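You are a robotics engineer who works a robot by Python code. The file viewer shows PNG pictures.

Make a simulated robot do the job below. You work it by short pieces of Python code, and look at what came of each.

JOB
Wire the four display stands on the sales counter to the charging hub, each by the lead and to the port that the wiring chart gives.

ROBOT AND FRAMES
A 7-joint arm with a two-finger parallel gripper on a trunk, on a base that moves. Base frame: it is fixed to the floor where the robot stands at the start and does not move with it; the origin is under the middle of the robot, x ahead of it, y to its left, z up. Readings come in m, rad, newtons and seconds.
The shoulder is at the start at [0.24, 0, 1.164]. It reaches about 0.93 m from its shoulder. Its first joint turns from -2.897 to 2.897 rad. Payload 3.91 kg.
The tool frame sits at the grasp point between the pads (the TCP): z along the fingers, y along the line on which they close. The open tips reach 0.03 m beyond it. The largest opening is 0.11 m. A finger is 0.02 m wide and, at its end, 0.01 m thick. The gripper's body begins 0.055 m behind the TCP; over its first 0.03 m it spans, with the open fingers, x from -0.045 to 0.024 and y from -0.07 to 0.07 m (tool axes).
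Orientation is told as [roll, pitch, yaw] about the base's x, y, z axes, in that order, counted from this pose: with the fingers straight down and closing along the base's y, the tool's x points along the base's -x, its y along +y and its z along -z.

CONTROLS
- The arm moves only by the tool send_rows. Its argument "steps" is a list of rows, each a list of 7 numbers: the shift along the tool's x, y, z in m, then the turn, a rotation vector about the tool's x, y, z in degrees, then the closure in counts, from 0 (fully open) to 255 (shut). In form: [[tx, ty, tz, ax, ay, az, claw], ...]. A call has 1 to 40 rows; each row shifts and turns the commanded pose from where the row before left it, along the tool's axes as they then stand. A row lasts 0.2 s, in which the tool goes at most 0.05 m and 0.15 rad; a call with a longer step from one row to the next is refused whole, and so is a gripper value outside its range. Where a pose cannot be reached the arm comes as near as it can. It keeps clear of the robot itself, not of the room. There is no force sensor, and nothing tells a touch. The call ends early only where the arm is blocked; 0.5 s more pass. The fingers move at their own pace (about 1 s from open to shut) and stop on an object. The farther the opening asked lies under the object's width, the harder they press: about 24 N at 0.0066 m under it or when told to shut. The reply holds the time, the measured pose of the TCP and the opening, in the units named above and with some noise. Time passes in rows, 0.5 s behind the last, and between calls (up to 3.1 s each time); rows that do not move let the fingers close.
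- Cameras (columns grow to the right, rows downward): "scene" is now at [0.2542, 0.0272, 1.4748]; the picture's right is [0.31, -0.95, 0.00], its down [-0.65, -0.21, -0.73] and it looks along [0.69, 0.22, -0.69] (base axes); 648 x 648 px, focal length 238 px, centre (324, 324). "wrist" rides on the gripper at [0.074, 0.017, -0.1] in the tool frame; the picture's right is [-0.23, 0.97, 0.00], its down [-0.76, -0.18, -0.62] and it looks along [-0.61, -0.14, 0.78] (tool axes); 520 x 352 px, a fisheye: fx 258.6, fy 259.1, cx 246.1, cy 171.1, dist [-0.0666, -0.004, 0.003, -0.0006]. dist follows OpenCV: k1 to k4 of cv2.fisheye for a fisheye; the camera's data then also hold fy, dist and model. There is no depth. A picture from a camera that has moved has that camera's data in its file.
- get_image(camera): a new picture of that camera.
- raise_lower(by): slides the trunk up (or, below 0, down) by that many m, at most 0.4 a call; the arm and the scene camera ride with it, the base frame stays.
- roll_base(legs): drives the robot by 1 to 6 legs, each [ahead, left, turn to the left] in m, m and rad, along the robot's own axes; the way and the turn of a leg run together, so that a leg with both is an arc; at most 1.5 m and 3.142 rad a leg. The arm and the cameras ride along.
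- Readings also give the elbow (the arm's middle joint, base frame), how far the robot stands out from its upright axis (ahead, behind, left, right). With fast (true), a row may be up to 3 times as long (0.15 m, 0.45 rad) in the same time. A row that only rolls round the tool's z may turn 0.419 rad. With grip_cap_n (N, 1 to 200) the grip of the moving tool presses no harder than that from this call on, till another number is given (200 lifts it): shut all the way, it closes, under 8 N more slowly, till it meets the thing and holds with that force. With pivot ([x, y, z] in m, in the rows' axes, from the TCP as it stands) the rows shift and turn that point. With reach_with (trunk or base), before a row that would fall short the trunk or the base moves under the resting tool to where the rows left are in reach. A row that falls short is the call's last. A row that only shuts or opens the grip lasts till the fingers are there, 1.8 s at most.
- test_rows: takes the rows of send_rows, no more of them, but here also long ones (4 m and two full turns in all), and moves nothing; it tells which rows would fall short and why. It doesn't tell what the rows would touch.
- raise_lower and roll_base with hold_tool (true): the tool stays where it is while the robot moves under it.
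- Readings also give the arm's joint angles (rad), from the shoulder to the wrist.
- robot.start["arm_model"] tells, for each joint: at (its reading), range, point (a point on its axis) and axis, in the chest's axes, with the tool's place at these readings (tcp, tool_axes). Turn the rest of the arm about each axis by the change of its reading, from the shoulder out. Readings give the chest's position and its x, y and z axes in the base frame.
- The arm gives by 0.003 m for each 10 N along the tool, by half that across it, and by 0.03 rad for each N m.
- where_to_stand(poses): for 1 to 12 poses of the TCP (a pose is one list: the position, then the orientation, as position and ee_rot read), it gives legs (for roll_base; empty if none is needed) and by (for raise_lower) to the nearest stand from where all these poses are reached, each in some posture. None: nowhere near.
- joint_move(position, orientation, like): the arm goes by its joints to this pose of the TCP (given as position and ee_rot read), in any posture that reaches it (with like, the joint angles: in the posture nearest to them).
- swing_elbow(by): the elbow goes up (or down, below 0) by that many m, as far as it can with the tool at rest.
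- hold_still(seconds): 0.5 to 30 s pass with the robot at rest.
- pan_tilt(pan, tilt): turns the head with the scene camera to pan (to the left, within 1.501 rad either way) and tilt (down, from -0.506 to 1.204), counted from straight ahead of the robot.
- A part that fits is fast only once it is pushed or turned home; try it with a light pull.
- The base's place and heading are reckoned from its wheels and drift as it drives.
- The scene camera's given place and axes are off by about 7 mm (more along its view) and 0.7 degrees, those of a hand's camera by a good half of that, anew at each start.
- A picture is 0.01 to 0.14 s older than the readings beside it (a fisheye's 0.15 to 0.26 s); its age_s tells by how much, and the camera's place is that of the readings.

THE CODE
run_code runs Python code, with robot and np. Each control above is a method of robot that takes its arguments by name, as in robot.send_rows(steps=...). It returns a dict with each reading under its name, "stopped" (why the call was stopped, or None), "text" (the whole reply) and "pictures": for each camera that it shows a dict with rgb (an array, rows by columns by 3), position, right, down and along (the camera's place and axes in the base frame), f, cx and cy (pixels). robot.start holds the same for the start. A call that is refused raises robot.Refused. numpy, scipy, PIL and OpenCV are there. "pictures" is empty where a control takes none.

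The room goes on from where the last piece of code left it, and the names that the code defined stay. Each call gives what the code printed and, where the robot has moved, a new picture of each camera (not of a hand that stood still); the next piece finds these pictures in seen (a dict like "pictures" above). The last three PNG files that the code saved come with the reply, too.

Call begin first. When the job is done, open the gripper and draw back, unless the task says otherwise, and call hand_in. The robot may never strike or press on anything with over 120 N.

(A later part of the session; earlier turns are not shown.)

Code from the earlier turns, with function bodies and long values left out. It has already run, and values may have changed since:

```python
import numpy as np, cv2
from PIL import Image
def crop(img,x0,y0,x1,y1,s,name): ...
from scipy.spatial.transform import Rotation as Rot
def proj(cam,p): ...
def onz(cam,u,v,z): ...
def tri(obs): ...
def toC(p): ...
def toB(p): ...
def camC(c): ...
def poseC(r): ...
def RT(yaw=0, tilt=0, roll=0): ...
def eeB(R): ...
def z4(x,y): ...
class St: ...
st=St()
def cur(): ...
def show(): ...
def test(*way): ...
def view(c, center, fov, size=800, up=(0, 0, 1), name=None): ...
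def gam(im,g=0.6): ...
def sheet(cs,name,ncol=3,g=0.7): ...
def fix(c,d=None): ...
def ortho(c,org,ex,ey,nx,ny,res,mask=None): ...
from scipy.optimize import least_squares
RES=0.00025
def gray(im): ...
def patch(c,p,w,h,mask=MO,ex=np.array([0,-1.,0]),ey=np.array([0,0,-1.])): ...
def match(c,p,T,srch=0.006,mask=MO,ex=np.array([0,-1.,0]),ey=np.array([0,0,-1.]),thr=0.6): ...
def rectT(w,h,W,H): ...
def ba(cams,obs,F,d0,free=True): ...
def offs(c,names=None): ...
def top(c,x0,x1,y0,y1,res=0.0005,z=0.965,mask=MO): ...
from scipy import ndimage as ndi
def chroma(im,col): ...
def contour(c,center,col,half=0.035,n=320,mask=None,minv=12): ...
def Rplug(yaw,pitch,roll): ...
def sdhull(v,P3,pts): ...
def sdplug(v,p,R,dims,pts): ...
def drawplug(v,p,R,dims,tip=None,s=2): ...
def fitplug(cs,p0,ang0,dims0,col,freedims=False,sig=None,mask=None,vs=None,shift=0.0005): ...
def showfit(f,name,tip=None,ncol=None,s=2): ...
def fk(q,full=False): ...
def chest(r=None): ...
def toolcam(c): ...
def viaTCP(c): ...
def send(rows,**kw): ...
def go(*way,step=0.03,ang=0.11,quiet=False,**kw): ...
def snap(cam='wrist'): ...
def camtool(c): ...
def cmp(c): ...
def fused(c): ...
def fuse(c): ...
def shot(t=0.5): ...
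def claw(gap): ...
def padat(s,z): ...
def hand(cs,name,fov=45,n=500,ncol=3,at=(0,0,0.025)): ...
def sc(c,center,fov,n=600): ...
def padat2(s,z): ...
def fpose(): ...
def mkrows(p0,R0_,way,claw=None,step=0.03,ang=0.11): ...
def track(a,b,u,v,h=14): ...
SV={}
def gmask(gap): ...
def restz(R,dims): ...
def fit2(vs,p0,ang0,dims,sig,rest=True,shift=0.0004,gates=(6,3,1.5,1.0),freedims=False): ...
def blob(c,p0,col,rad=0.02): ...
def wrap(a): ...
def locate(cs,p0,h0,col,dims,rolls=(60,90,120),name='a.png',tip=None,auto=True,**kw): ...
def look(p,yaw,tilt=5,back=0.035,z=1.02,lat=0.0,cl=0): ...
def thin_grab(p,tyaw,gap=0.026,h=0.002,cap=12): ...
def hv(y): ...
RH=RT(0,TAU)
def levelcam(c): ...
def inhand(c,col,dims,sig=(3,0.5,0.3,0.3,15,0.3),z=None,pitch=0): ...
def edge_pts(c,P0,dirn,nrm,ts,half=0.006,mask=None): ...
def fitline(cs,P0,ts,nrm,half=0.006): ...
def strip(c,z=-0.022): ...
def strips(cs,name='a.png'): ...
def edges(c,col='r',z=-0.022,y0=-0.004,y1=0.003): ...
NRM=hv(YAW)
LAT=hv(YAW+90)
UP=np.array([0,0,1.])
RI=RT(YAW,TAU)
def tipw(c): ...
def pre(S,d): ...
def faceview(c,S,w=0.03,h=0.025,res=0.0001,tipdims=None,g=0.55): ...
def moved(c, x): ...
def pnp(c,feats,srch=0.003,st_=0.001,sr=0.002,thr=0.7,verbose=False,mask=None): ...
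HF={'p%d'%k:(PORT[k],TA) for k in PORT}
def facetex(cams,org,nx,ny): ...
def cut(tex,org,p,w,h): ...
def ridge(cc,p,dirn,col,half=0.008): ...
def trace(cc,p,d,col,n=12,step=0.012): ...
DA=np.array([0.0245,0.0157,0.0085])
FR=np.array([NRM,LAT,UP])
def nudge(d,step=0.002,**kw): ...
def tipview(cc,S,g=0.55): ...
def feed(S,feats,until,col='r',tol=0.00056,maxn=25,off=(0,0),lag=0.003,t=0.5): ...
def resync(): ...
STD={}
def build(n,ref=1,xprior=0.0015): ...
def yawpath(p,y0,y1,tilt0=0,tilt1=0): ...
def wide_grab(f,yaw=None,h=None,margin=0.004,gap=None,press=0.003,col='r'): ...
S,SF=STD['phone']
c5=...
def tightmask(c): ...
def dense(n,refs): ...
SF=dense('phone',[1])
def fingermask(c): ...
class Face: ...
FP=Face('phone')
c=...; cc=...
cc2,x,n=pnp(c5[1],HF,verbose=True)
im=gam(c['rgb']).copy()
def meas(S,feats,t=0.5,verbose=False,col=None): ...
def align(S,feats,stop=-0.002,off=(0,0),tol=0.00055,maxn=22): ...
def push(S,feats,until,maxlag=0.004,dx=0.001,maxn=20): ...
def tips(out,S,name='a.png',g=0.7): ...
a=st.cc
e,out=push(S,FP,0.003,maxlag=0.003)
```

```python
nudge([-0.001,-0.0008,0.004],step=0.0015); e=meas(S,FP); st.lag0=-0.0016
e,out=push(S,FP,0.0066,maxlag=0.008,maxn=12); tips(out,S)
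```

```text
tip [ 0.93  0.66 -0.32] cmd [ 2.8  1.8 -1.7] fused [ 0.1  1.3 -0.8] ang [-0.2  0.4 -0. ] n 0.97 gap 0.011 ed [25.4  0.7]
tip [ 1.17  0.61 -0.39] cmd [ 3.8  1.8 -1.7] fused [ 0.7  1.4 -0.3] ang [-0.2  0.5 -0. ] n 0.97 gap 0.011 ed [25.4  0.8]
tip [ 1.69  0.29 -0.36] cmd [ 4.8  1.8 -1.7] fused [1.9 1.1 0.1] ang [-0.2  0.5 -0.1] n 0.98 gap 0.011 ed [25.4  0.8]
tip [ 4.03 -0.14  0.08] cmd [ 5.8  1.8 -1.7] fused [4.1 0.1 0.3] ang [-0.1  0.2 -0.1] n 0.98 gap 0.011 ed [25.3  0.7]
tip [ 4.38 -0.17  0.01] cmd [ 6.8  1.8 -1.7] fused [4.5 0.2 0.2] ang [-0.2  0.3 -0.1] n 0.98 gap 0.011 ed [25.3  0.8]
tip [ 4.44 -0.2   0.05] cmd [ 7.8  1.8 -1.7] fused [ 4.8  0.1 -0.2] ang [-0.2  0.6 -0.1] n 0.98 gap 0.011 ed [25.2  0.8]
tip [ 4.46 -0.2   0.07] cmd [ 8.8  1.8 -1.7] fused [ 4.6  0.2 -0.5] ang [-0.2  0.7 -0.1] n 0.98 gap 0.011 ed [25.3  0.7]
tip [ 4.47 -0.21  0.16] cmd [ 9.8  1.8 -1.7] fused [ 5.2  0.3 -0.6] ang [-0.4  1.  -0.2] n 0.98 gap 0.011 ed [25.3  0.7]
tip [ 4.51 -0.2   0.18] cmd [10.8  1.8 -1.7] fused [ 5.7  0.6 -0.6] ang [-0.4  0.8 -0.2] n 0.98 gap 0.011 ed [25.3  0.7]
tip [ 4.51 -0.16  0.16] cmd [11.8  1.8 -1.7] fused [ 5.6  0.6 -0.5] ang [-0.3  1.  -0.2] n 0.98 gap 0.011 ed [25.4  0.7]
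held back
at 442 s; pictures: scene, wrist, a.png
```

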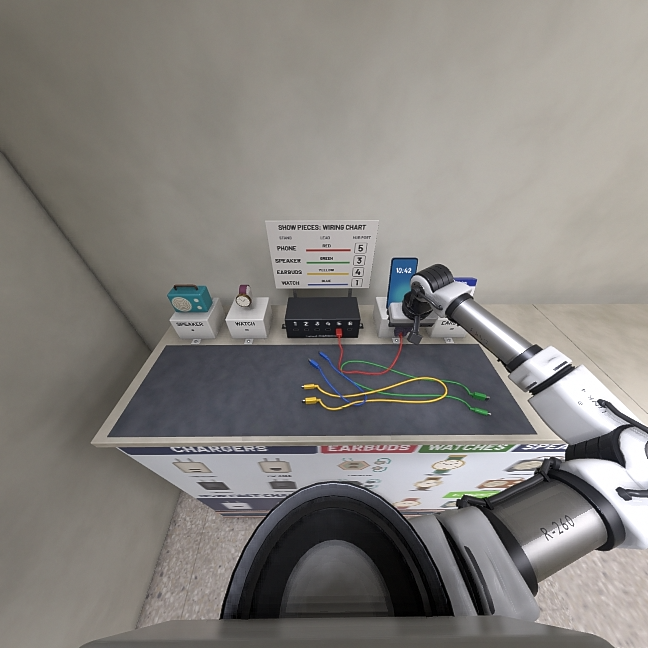

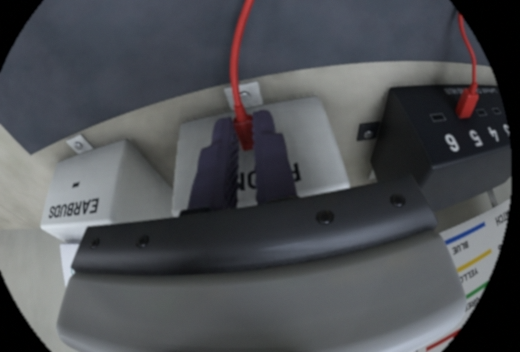

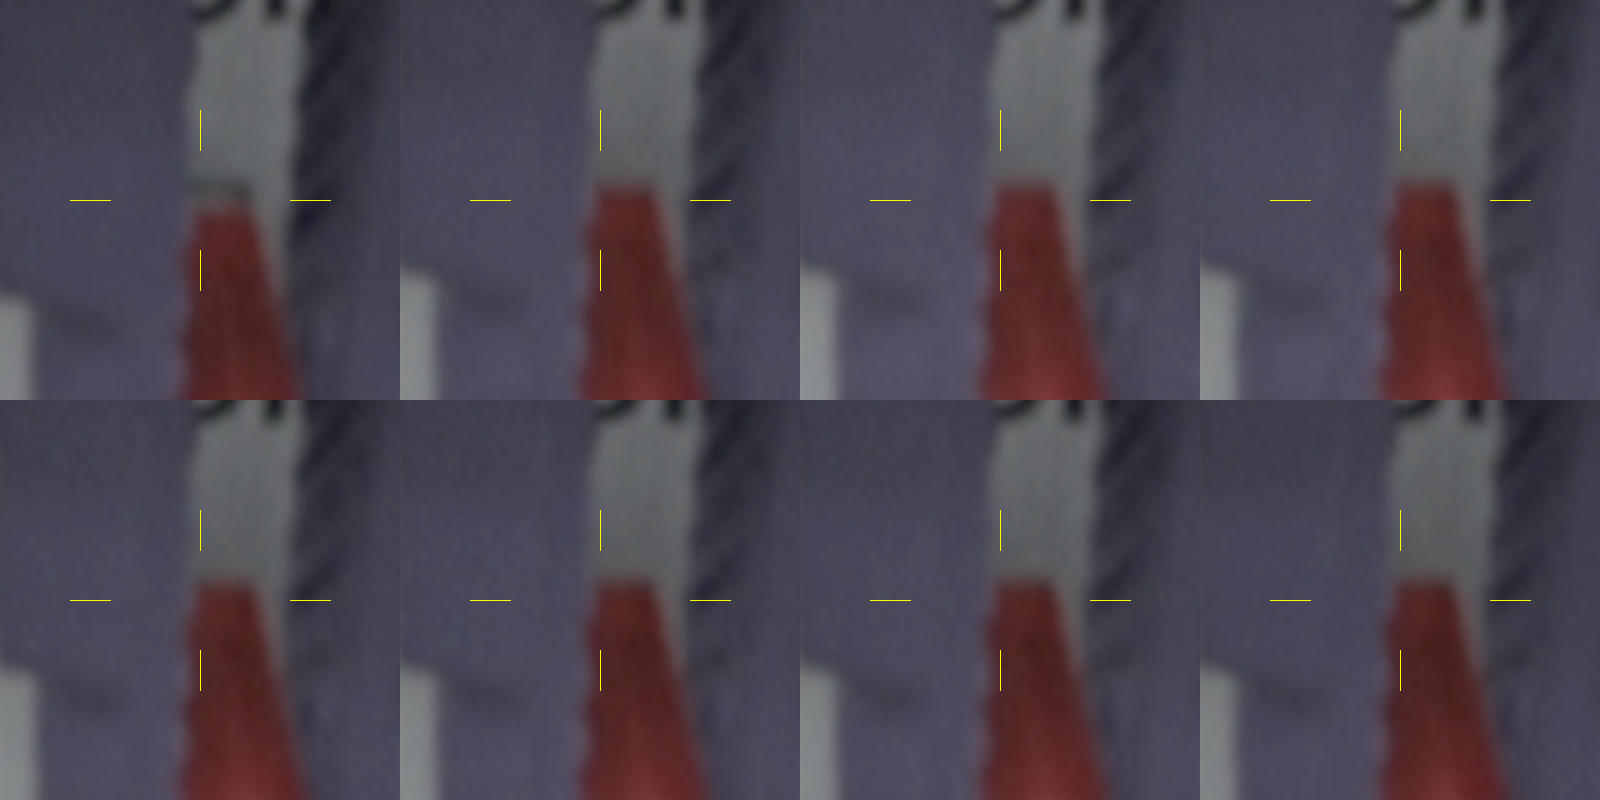

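```python
def release(S,feats,gap):
    e=FR@(tipw(st.cc)-S); nudge([-(st.lag[0]-st.lag0),0,0]); e=meas(S,feats)
    nudge([-0.0015,0,0]); e2=meas(S,feats); print('light pull moved',round((e2[0]-e[0])*1000,2))
    nudge([0.002,0,0])
    send([[0,0,0,0,0,0,claw(gap)]]); shot()
    go((st.cp+np.array([-0.008,0,0.025]),RI),step=0.006,quiet=True)
    go((st.cp+np.array([-0.02,0,0.012]),RI,0),step=0.01,quiet=True)
release(S,FP,0.018)
go(([0.70,S[1]+0.01,1.065],RT(-35,15)),quiet=True); c=shot()
go(([0.70,S[1]-0.01,1.085],RT(0,0)),quiet=True); c_=shot()
Image.fromarray(np.hstack([gam(view(fix(k),S-NRM*0.012,22,500)['rgb'],0.8) for k in (c,c_)])).save('a.png'); show()
```

```text
tip [ 4.63 -0.18 -0.  ] cmd [ 2.9  1.8 -1.7] fused [ 4.6 -0.  -0.6] ang [-0.3 -0.5 -0.2] n 0.96 gap 0.011 ed [25.3  0.8]
tip [ 4.31 -0.12  0.11] cmd [ 1.4  1.8 -1.7] fused [ 5.   0.3 -0.3] ang [-0.2 -0.6 -0.1] n 0.98 gap 0.011 ed [25.5  0.8]
light pull moved -0.32
p [ 0.6993 -0.234   1.0871] roll,tilt,yaw [ 0.11  0.06 -0.06] gap 0.1098 q [1.319, 1.728, -1.377, 1.686, -1.391, 1.74, -2.751] elb [ 0.359 -0.337  1.226] t 454.0
at 454 s; pictures: scene, wrist, a.png
```

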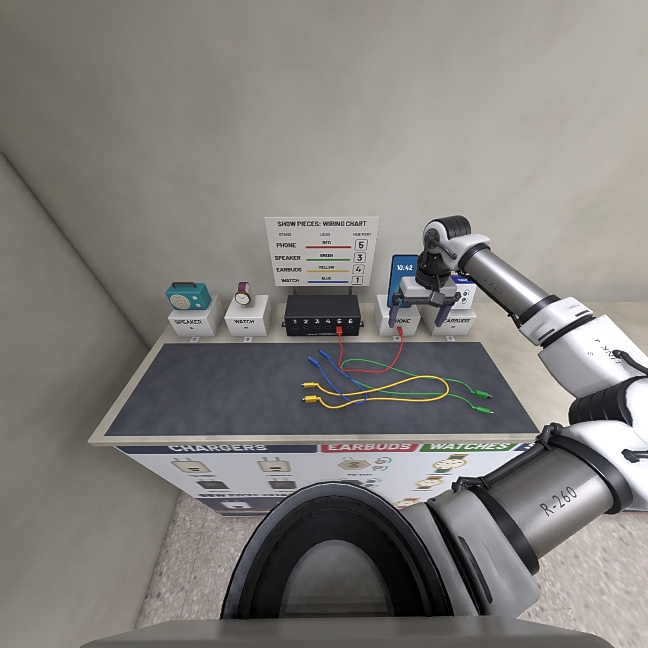

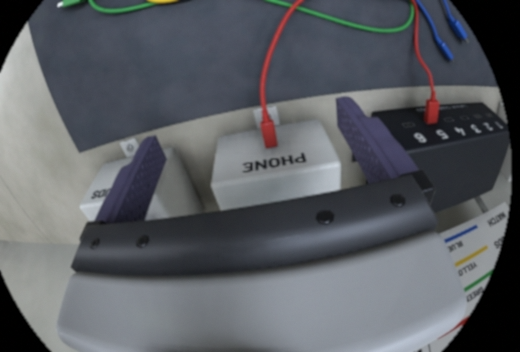

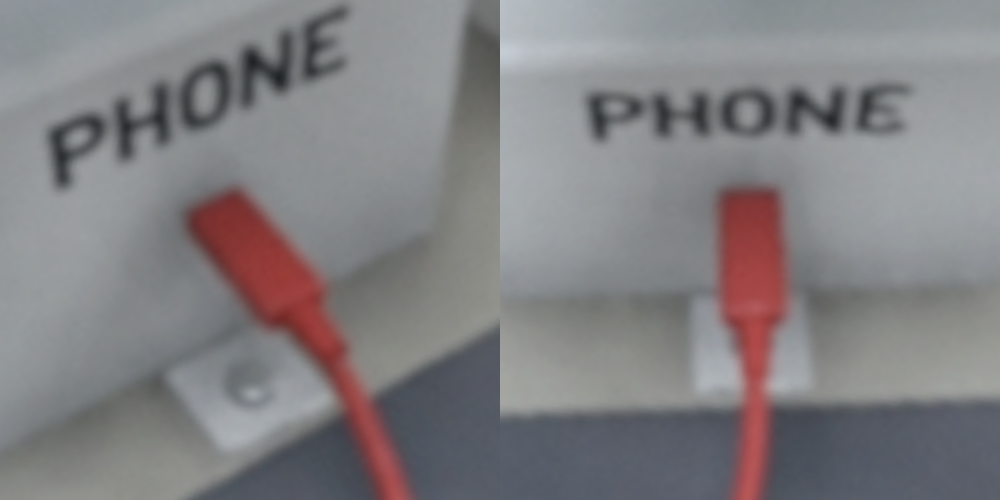

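```python
go(([0.64,-0.2,1.09],RT(0,0)),([0.63,-0.08,1.06],RT(0,0)),quiet=True); c=shot()
Image.fromarray(top(c,0.49,0.72,-0.25,0.1,0.0003,mask=gmask(0.11))).save('b.png')
pA=[0.6561,0.0259]
cs=[look(pA,20,tilt=5,z=1.03),look(pA,-40,tilt=15,z=1.03)]
fA=locate(cs,pA,47,'b',DA,rolls=(70,90,110),auto=False); show()
```

```text
{'p': array([0.6556, 0.026 , 0.9677]), 'ang': array([46.41  , -0.7715, 88.6548]), 'dims': array([0.0245, 0.0157, 0.0085]), 'sh': array([-0.0933,  0.0592,  0.0398, -0.1998]), 'rms': np.float64(0.15722304582452024), 'n': 421}
[(89, 349), (89, 349), (-102, 175)]
p [0.6505 0.0162 1.03  ] roll,tilt,yaw [  0.06  14.9  -40.22] gap 0.1098 q [1.002, 1.798, -1.484, 2.239, -1.583, 1.59, -1.203] elb [ 0.457 -0.277  1.245] t 461.4
at 461 s; pictures: scene, wrist, b.png, a.png
```

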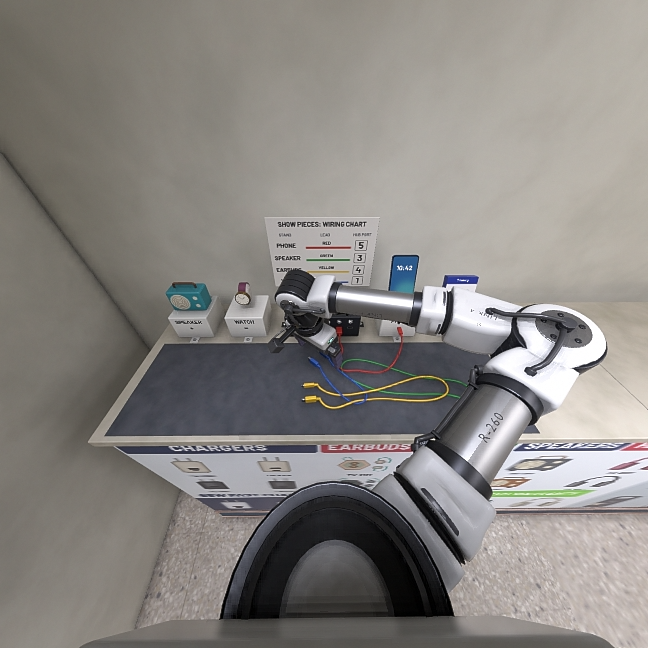

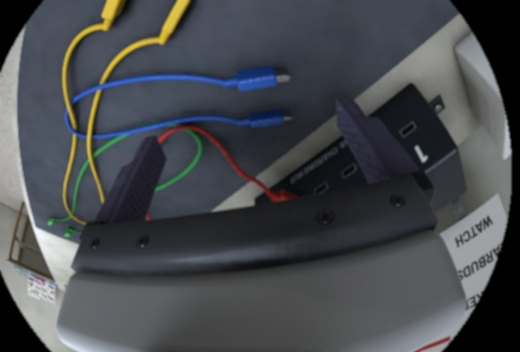

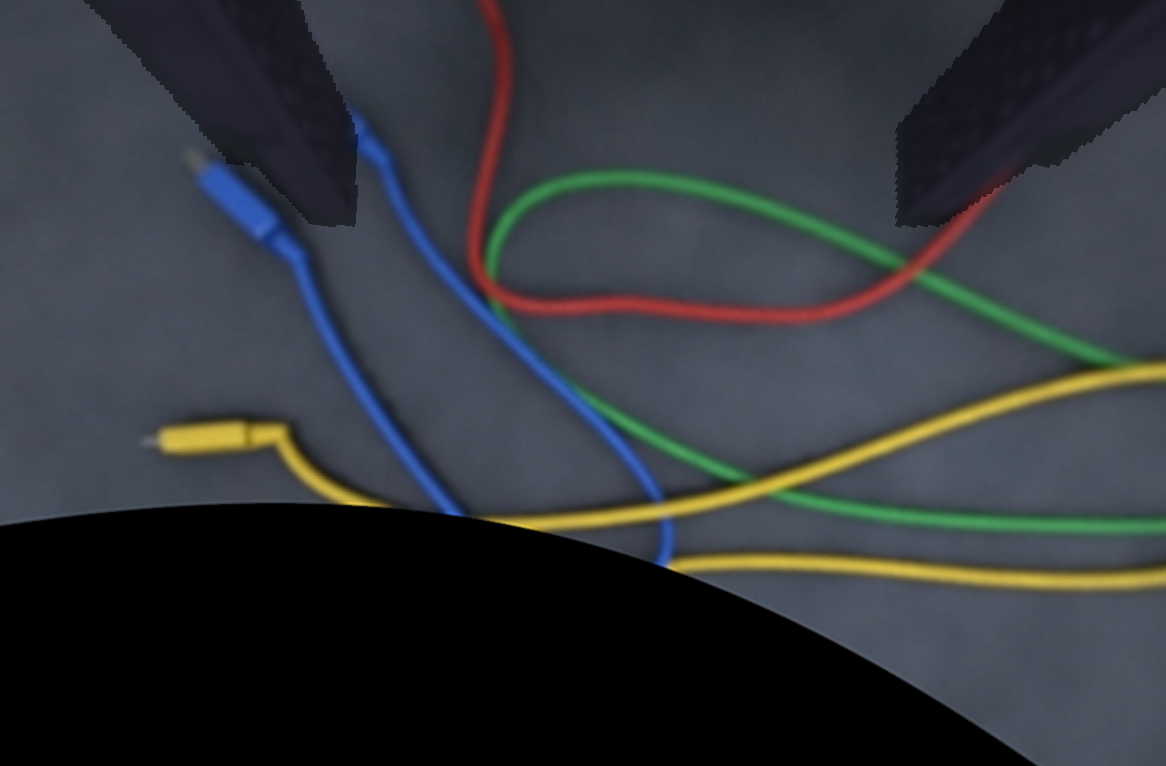

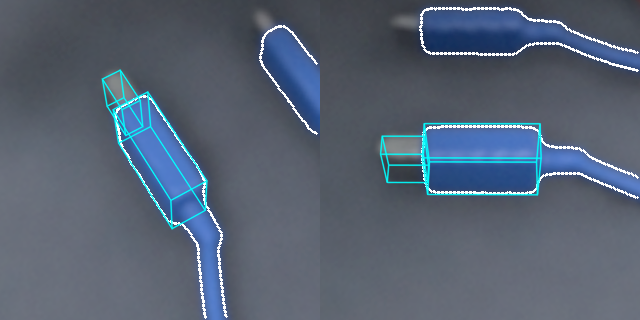

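```python
st.col='b'
cs=thin_grab(fA['p'],46.4)
ss=[];ww=[]
for p,y in (([0.63,0.01,1.10],35),([0.60,0.0,1.19],25),([0.60,0.03,1.26],20)):
    if not go((p,RT(y,0)),step=0.008): break
    ww.append(shot()); ss.append(snap('scene'))
Image.fromarray(np.vstack([np.hstack([gam(view(c,[0.58,-0.03,1.0],45,500)['rgb'],0.8) for c in ss]),np.hstack([gam(view(fix(c),[0.57,-0.03,0.97],70,500,up=(1,0,0))['rgb'],0.8) for c in ww])])).save('a.png')
```

```text
gap 0.0081
p [0.6289 0.0081 1.0997] roll,tilt,yaw [ 0.    0.17 34.78] gap 0.008 q [1.066, 1.78, -1.274, 2.115, -1.236, 1.705, -2.653] elb [ 0.434 -0.294  1.243] t 472.1
p [ 0.5992 -0.0012  1.1894] roll,tilt,yaw [-0.17  0.29 25.1 ] gap 0.008 q [1.124, 1.897, -1.08, 2.068, -1.04, 1.81, -2.496] elb [ 0.411 -0.29   1.293] t 475.4
p [0.6001 0.0298 1.2598] roll,tilt,yaw [-0.34  0.34 20.17] gap 0.008 q [1.047, 2.032, -1.012, 1.922, -0.925, 1.868, -2.393] elb [ 0.42  -0.261  1.339] t 478.4
at 479 s; pictures: scene, wrist, a.png
```

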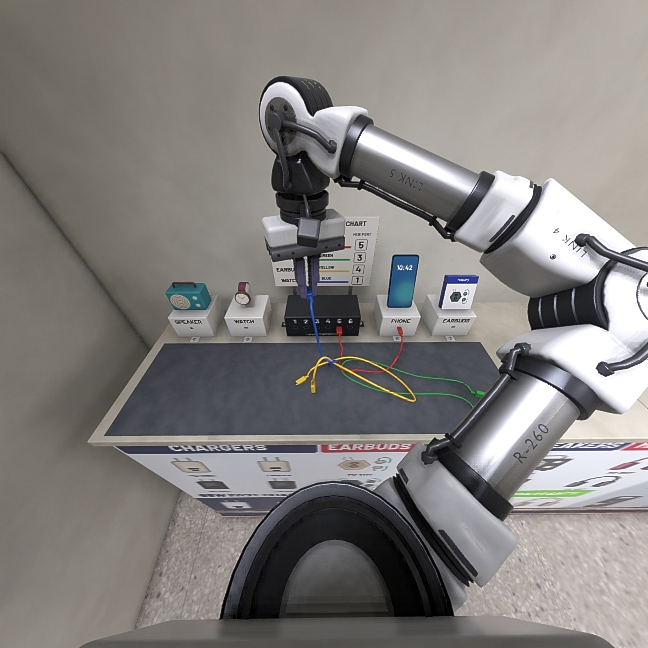

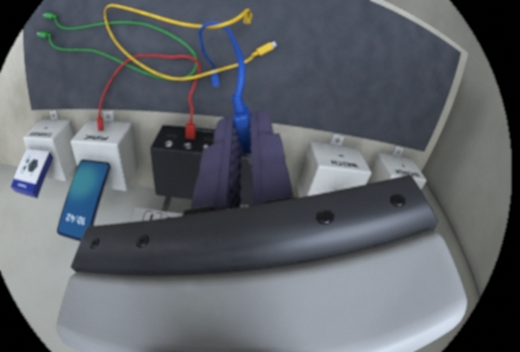

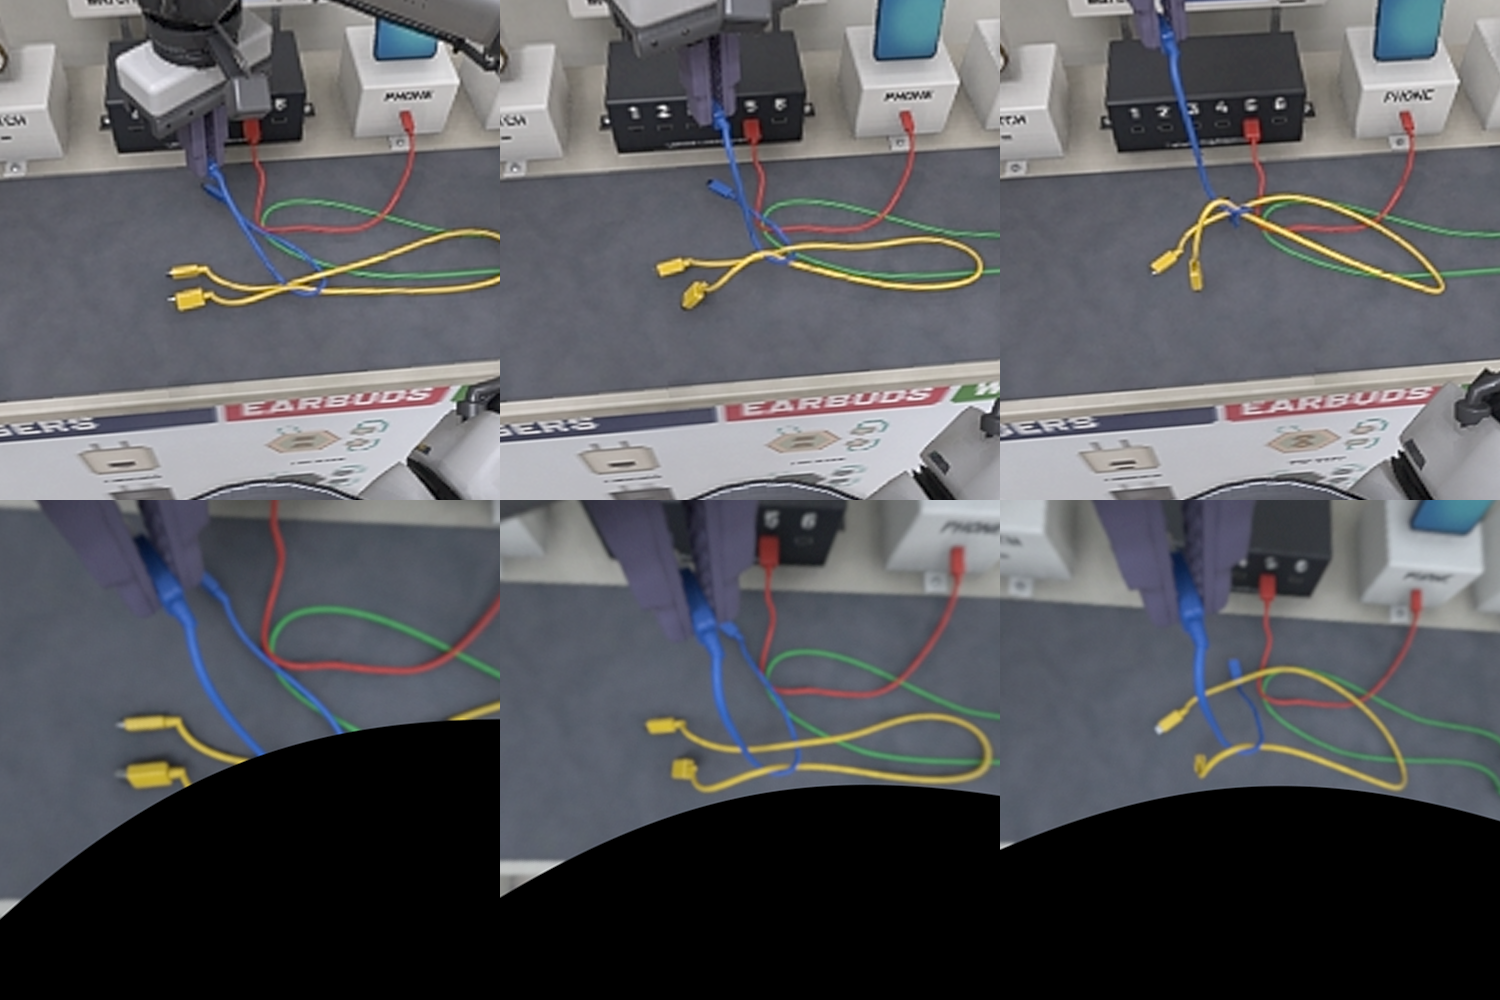

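```python
ss=[];ww=[]
for p,y,t in (([0.61,0.06,1.32],15,10),([0.63,0.09,1.38],10,25),([0.64,0.12,1.43],10,35)):
    if not go((p,RT(y,t)),step=0.008,ang=0.05): break
    ww.append(shot(1)); ss.append(snap('scene'))
Image.fromarray(np.hstack([gam(view(c,[0.58,0.03,1.1],45,(500,700))['rgb'],0.8) for c in ss])).save('a.png')
```

```text
p [0.6106 0.0597 1.3169] roll,tilt,yaw [ 0.   10.2  15.07] gap 0.008 q [0.981, 2.091, -0.908, 1.831, -0.983, 1.861, -2.274] elb [ 0.429 -0.236  1.362] t 481.3
p [0.6304 0.0909 1.3801] roll,tilt,yaw [-0.11 25.21 10.03] gap 0.008 q [0.913, 2.149, -0.817, 1.768, -1.162, 1.82, -2.173] elb [ 0.435 -0.217  1.376] t 484.7
p [0.6388 0.12   1.4311] roll,tilt,yaw [-0.17 35.07 10.2 ] gap 0.008 q [0.785, 2.169, -0.754, 1.691, -1.332, 1.854, -2.154] elb [ 0.454 -0.184  1.387] t 488.1
at 490 s; pictures: scene, wrist, a.png
```

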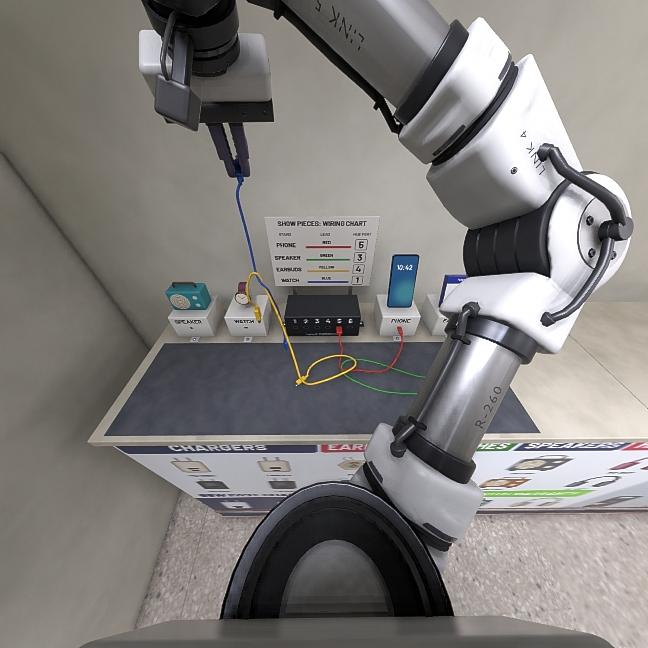

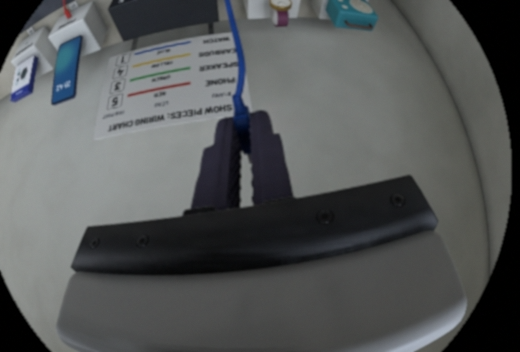

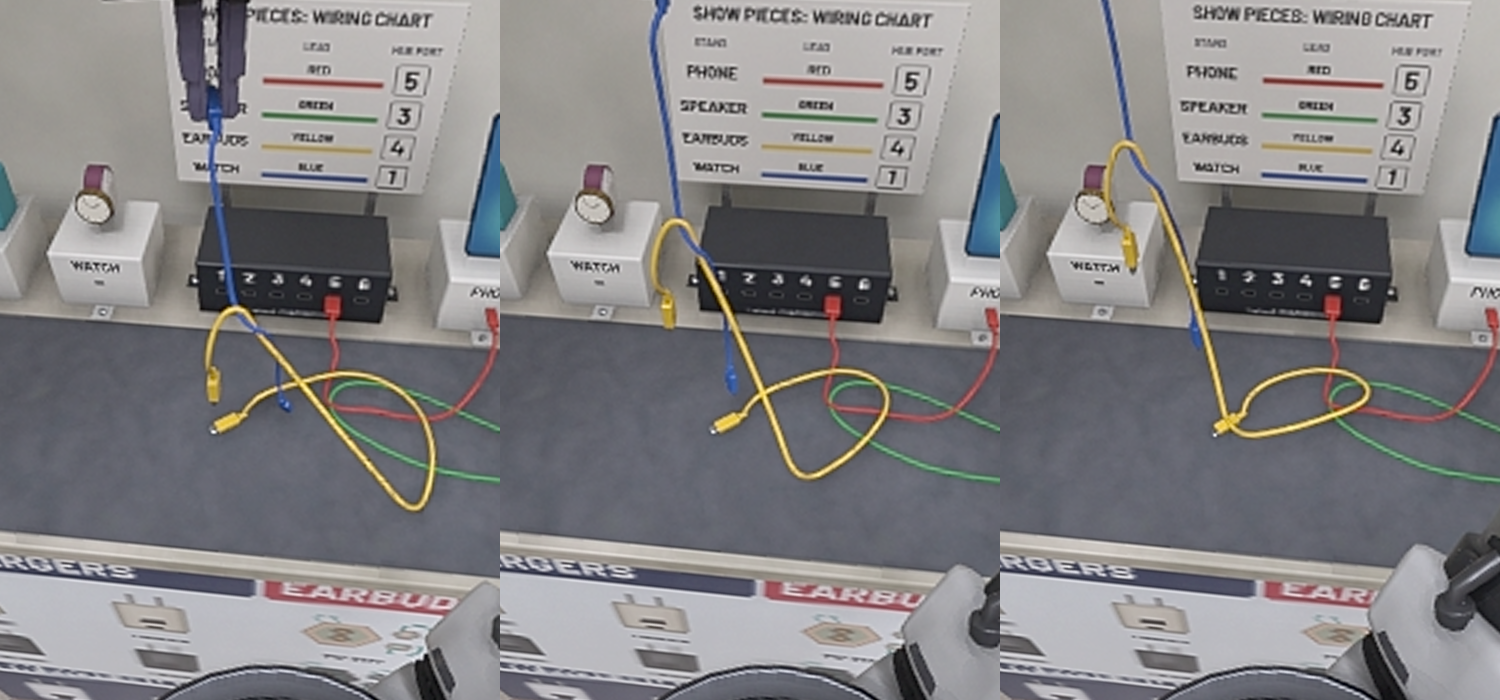

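```python
ss=[]
go(([0.62,0.15,1.385],RT(10,22)),step=0.008,ang=0.05); shot(1); ss.append(snap('scene'))
for y in (-30,-70):
    if not go(([0.62,0.15,1.385],RT(y,27)),step=0.008,ang=0.06): break
    shot(1); ss.append(snap('scene'))
Image.fromarray(np.hstack([gam(view(c,[0.58,0.1,1.13],40,(500,750))['rgb'],0.8) for c in ss])).save('a.png')
```

```text
p [0.6209 0.1491 1.3847] roll,tilt,yaw [ 0.06 22.17  9.91] gap 0.008 q [0.684, 2.161, -0.853, 1.691, -1.183, 1.915, -2.042] elb [ 0.475 -0.163  1.381] t 492.2
p [0.6225 0.1466 1.3762] roll,tilt,yaw [  1.78  25.27 -13.01] gap 0.008 q [0.637, 2.168, -0.883, 1.721, -1.278, 2.004, -1.651] elb [ 0.487 -0.15   1.383] t 496.3
p [0.6261 0.1429 1.3611] roll,tilt,yaw [  4.47  24.64 -25.1 ] gap 0.008 q [0.646, 2.168, -0.918, 1.745, -1.279, 2.002, -1.452] elb [ 0.483 -0.151  1.381] t 500.2
at 501 s; pictures: scene, wrist, a.png
```

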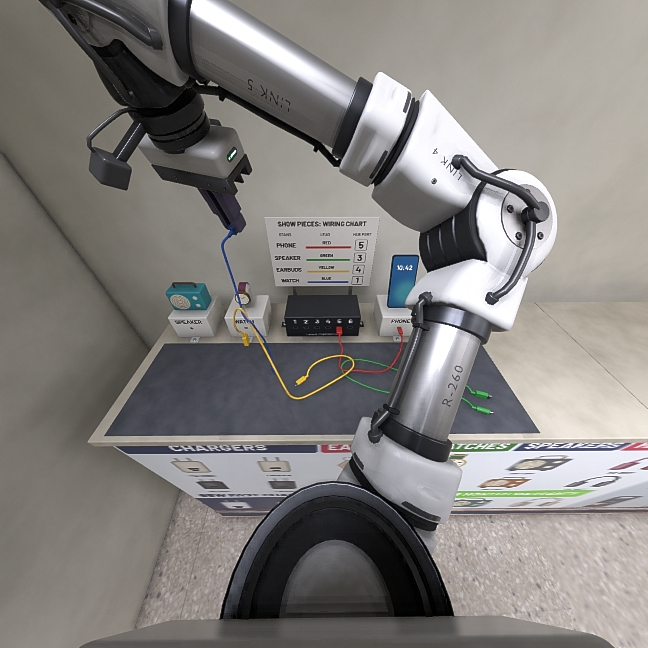

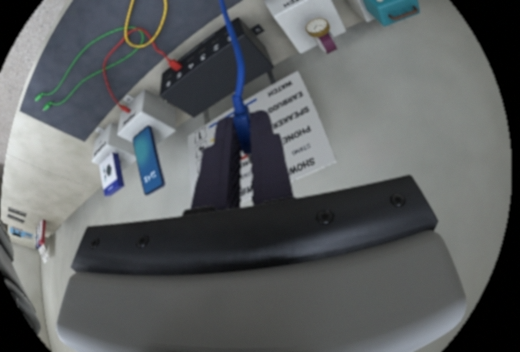

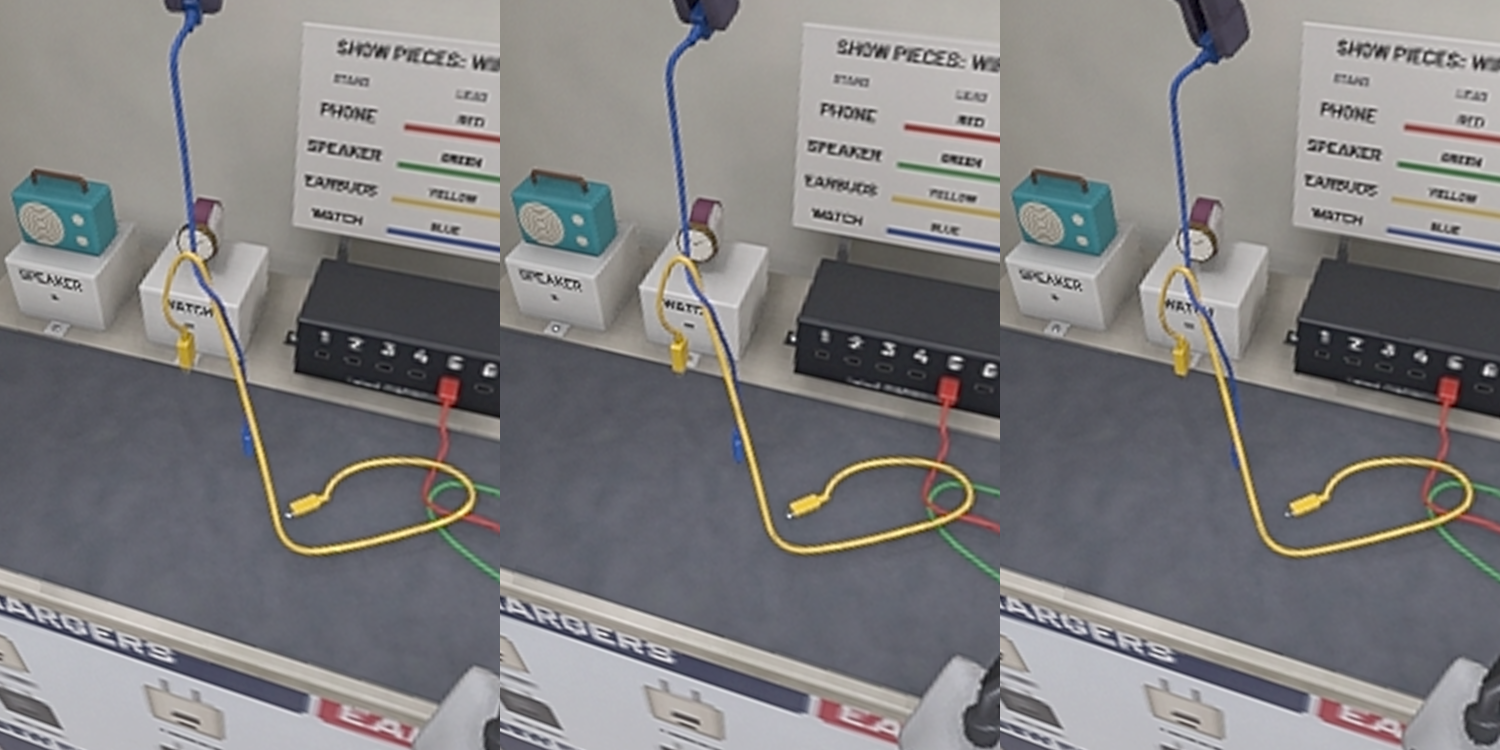

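```python
print(st.r['text'])
resync(); a=st.cp.copy()
send([[0,0,0.005,0,0,0,255]]*2); print(st.r['text']); c=shot(); print(a,st.cp,c['fp']); show()
```

```text
t: 501.3
position: [0.732, 0.3846, 1.3612]
ee_rot: [0.078, -0.43, -0.053]
finger_gap: 0.008
joint angles: [0.646, 2.168, -0.918, 1.745, -1.279, 2.002, -1.454]
elbow: [0.7098, 0.0586, 1.3806]
trunk travel left (down, up): [-0.677, 0.006]
robot x, y, heading: [0.2044, 0.0165, 0.384]
stands out: [0.651, 0.34, 0.34, 0.34]
chest position: [0.3349, 0.0698, 1.1617]
chest axes: [[0.9295, 0.3689, 0.0], [-0.3689, 0.9295, 0.0], [0.0, 0.0, 1.0]]
head pan, tilt: [0.0, 0.752]
t: 502.6
position: [0.7375, 0.3845, 1.3527]
ee_rot: [0.078, -0.43, -0.053]
finger_gap: 0.008
joint angles: [0.653, 2.15, -0.929, 1.766, -1.29, 1.988, -1.449]
elbow: [0.7151, 0.057, 1.378]
joints allow a turn about the tool's z of: [4.363, -1.571]
trunk travel left (down, up): [-0.677, 0.006]
robot x, y, heading: [0.2044, 0.0165, 0.384]
stands out: [0.654, 0.34, 0.34, 0.34]
chest position: [0.3349, 0.0698, 1.1617]
chest axes: [[0.9295, 0.3689, 0.0], [-0.3689, 0.9295, 0.0], [0.0, 0.0, 1.0]]
head pan, tilt: [0.0, 0.752]
[0.6267 0.1431 1.3614] [0.6308 0.1421 1.3523] [0.6308 0.1411 1.3523]
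p [0.6313 0.1409 1.3529] roll,tilt,yaw [  4.47  24.64 -25.1 ] gap 0.008 q [0.651, 2.15, -0.929, 1.766, -1.29, 1.988, -1.449] elb [ 0.487 -0.154  1.378] t 503.2
at 503 s; pictures: scene, wrist
```

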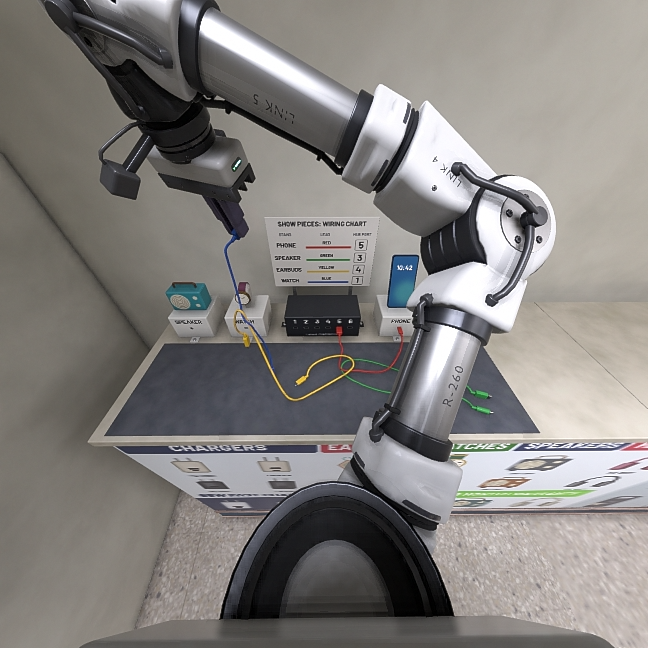

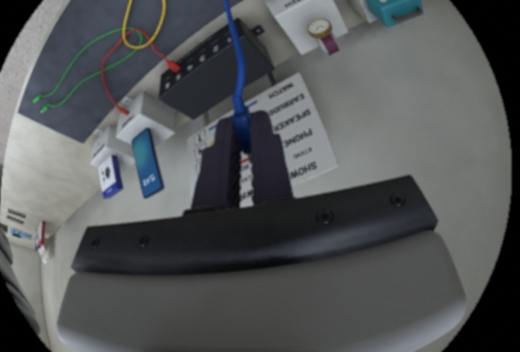

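```python
def send(rows,**kw):
    for i in range(0,len(rows),40):
        ch=rows[i:i+40]
        r=robot.send_rows(steps=ch,**kw); st.r=r; st.claw=ch[-1][6]
        for w in ch:
            st.cp=st.cp+st.cR@np.array(w[:3]); st.cR=st.cR@Rot.from_rotvec(np.radians(w[3:6])).as_matrix()
        odd=[k for k in r if 'reach' in k or 'short' in k]
        p,R=cur(); far=np.linalg.norm(p-st.cp)>0.013 or Rot.from_matrix(R@st.cR.T).magnitude()>0.05
        if r['stopped'] or odd or far:
            print('STOPPED',r['stopped'],odd,far); print(r['text']); st.cp,st.cR=cur(); return False
    return True
def RS(yaw,lean=12,ld=50):
    return Rot.from_rotvec(np.radians(lean)*np.array([np.sin(np.radians(ld)),-np.cos(np.radians(ld)),0])).as_matrix()@RT(yaw,0)
print(RS(0)[:,2])
ss=[]
for y in (-70,-130,-190):
    if not go(([0.60,0.16,1.365],RS(y,15)),step=0.008,ang=0.09): break
    shot(1); ss.append(snap('scene'))
Image.fromarray(np.hstack([gam(view(c,[0.58,0.1,1.13],40,(500,750))['rgb'],0.8) for c in ss])).save('a.png')
```

```text
[ 0.1336  0.1593 -0.9781]
p [0.6011 0.161  1.3645] roll,tilt,yaw [ 13.18  -7.28 -69.27] gap 0.008 q [0.709, 2.126, -0.88, 1.688, -0.97, 1.836, -0.599] elb [ 0.481 -0.175  1.368] t 506.0
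p [0.6003 0.1589 1.3668] roll,tilt,yaw [   0.11  -15.01 -129.95] gap 0.008 q [0.698, 2.108, -0.864, 1.688, -0.984, 1.854, 0.459] elb [ 0.482 -0.175  1.363] t 510.4
p [0.601  0.1592 1.3668] roll,tilt,yaw [-13.01  -7.68 169.21] gap 0.008 q [0.723, 2.136, -0.881, 1.686, -0.96, 1.827, 1.484] elb [ 0.476 -0.177  1.37 ] t 514.4
at 516 s; pictures: scene, wrist, a.png
```

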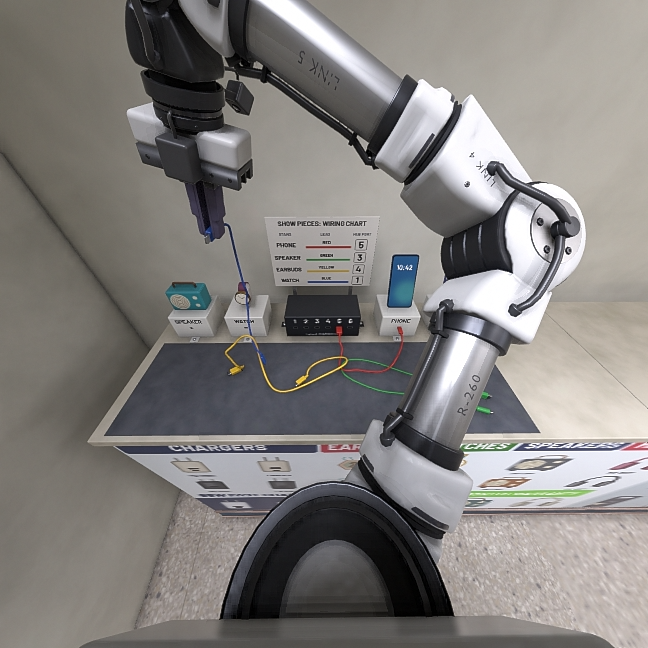

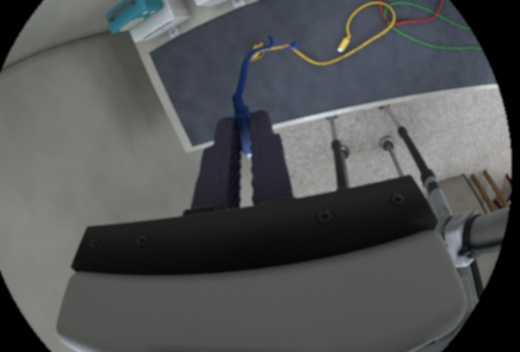

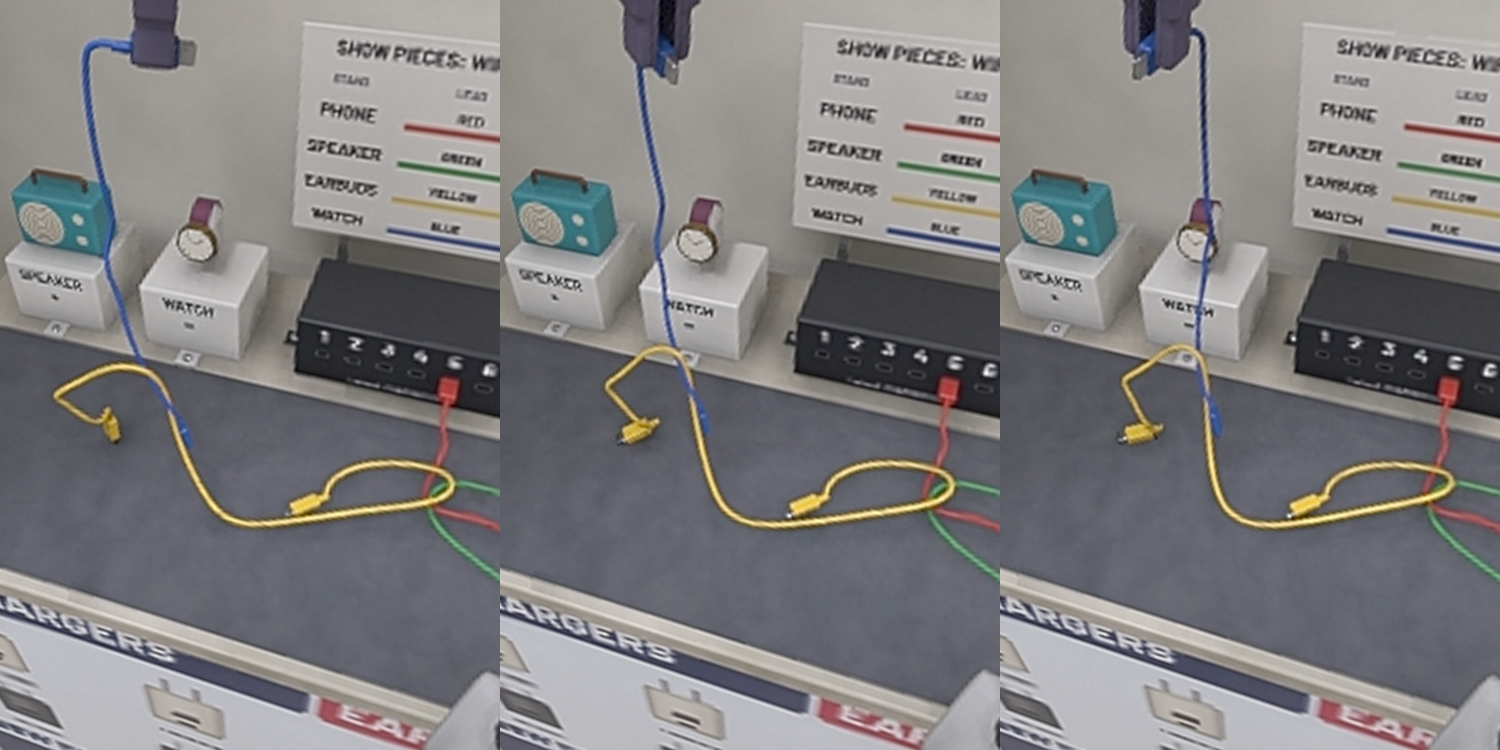

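```python
ss=[]
for p,l in (([0.62,0.18,1.41],28),([0.63,0.19,1.46],40),([0.63,0.20,1.50],50)):
    if not go((p,RS(-190,l)),step=0.008,ang=0.05): break
    shot(1); ss.append(snap('scene'))
Image.fromarray(np.hstack([gam(view(c,[0.58,0.1,1.13],40,(500,750))['rgb'],0.8) for c in ss])).save('a.png')
```

```text
p [0.62   0.1774 1.4094] roll,tilt,yaw [-24.58 -13.58 167.03] gap 0.008 q [0.66, 2.093, -0.785, 1.625, -1.107, 1.766, 1.491] elb [ 0.488 -0.165  1.361] t 517.3
p [0.6305 0.1889 1.4604] roll,tilt,yaw [-36.21 -19.02 163.65] gap 0.008 q [0.641, 2.082, -0.698, 1.592, -1.215, 1.669, 1.487] elb [ 0.493 -0.164  1.362] t 520.6
p [0.6301 0.1997 1.5018] roll,tilt,yaw [-45.66 -22.86 160.5 ] gap 0.008 q [0.586, 2.066, -0.616, 1.571, -1.337, 1.625, 1.506] elb [ 0.501 -0.155  1.355] t 523.4
at 524 s; pictures: scene, wrist, a.png
```

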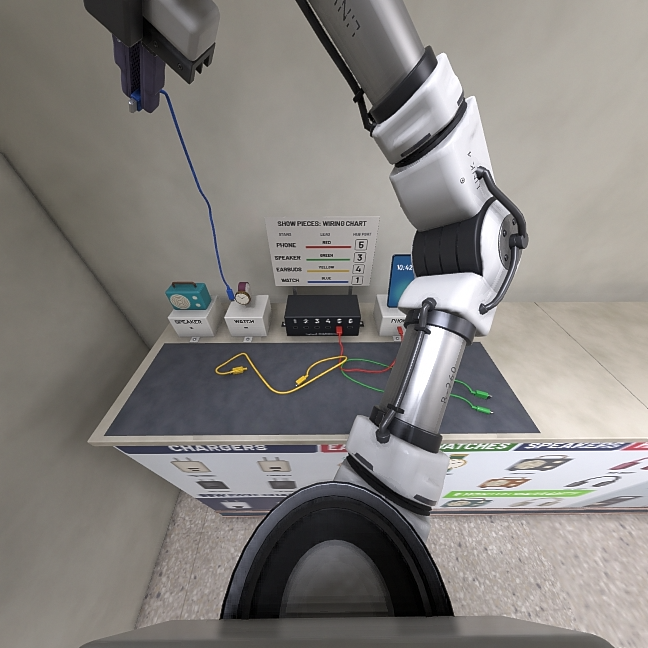

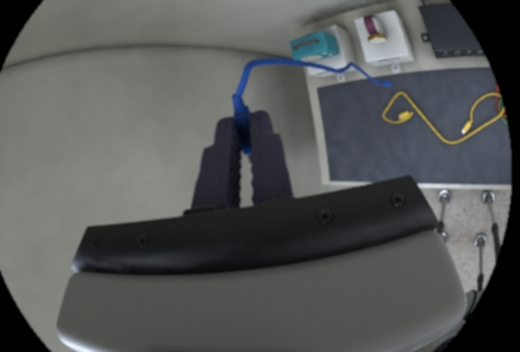

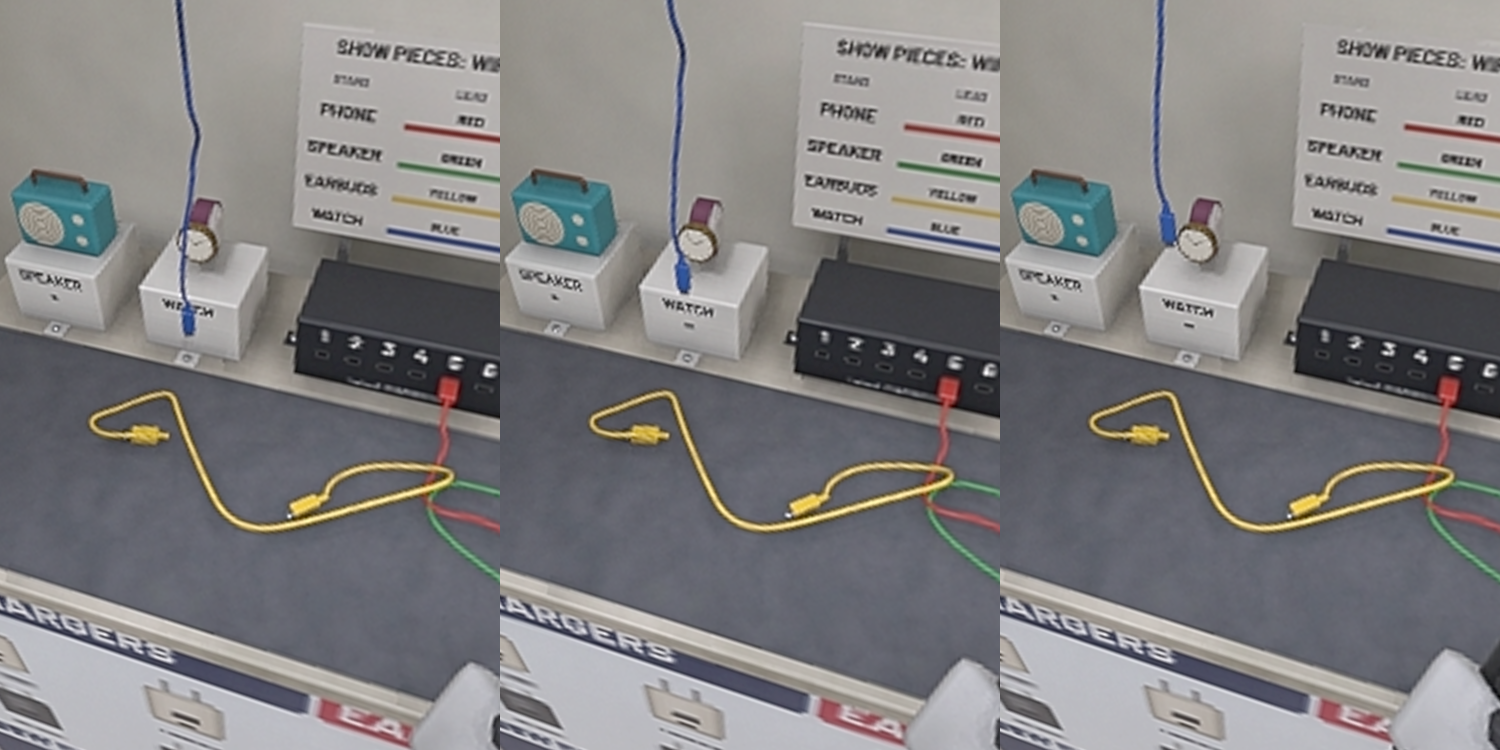

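```python
way=[([0.61,0.22,1.44],RS(-190,35)),([0.61,0.22,1.44],RS(-100,35)),([0.61,0.22,1.44],RS(-10,35)),([0.68,0.39,1.37],RS(0,30))]
test(*way)
if go(*way,step=0.01,ang=0.1):
    w=shot(2); s=snap('scene')
    Image.fromarray(gam(view(s,[0.64,0.38,1.13],40,(500,750))['rgb'],0.8)).save('a.png')
```

```text
every row is in reach
p [0.6803 0.3888 1.3711] roll,tilt,yaw [23.89 18.91 -4.53] gap 0.008 q [0.009, 2.018, -1.031, 1.274, -1.529, 1.731, -1.759] elb [0.558 0.025 1.334] t 537.2
at 540 s; pictures: scene, wrist, a.png
```

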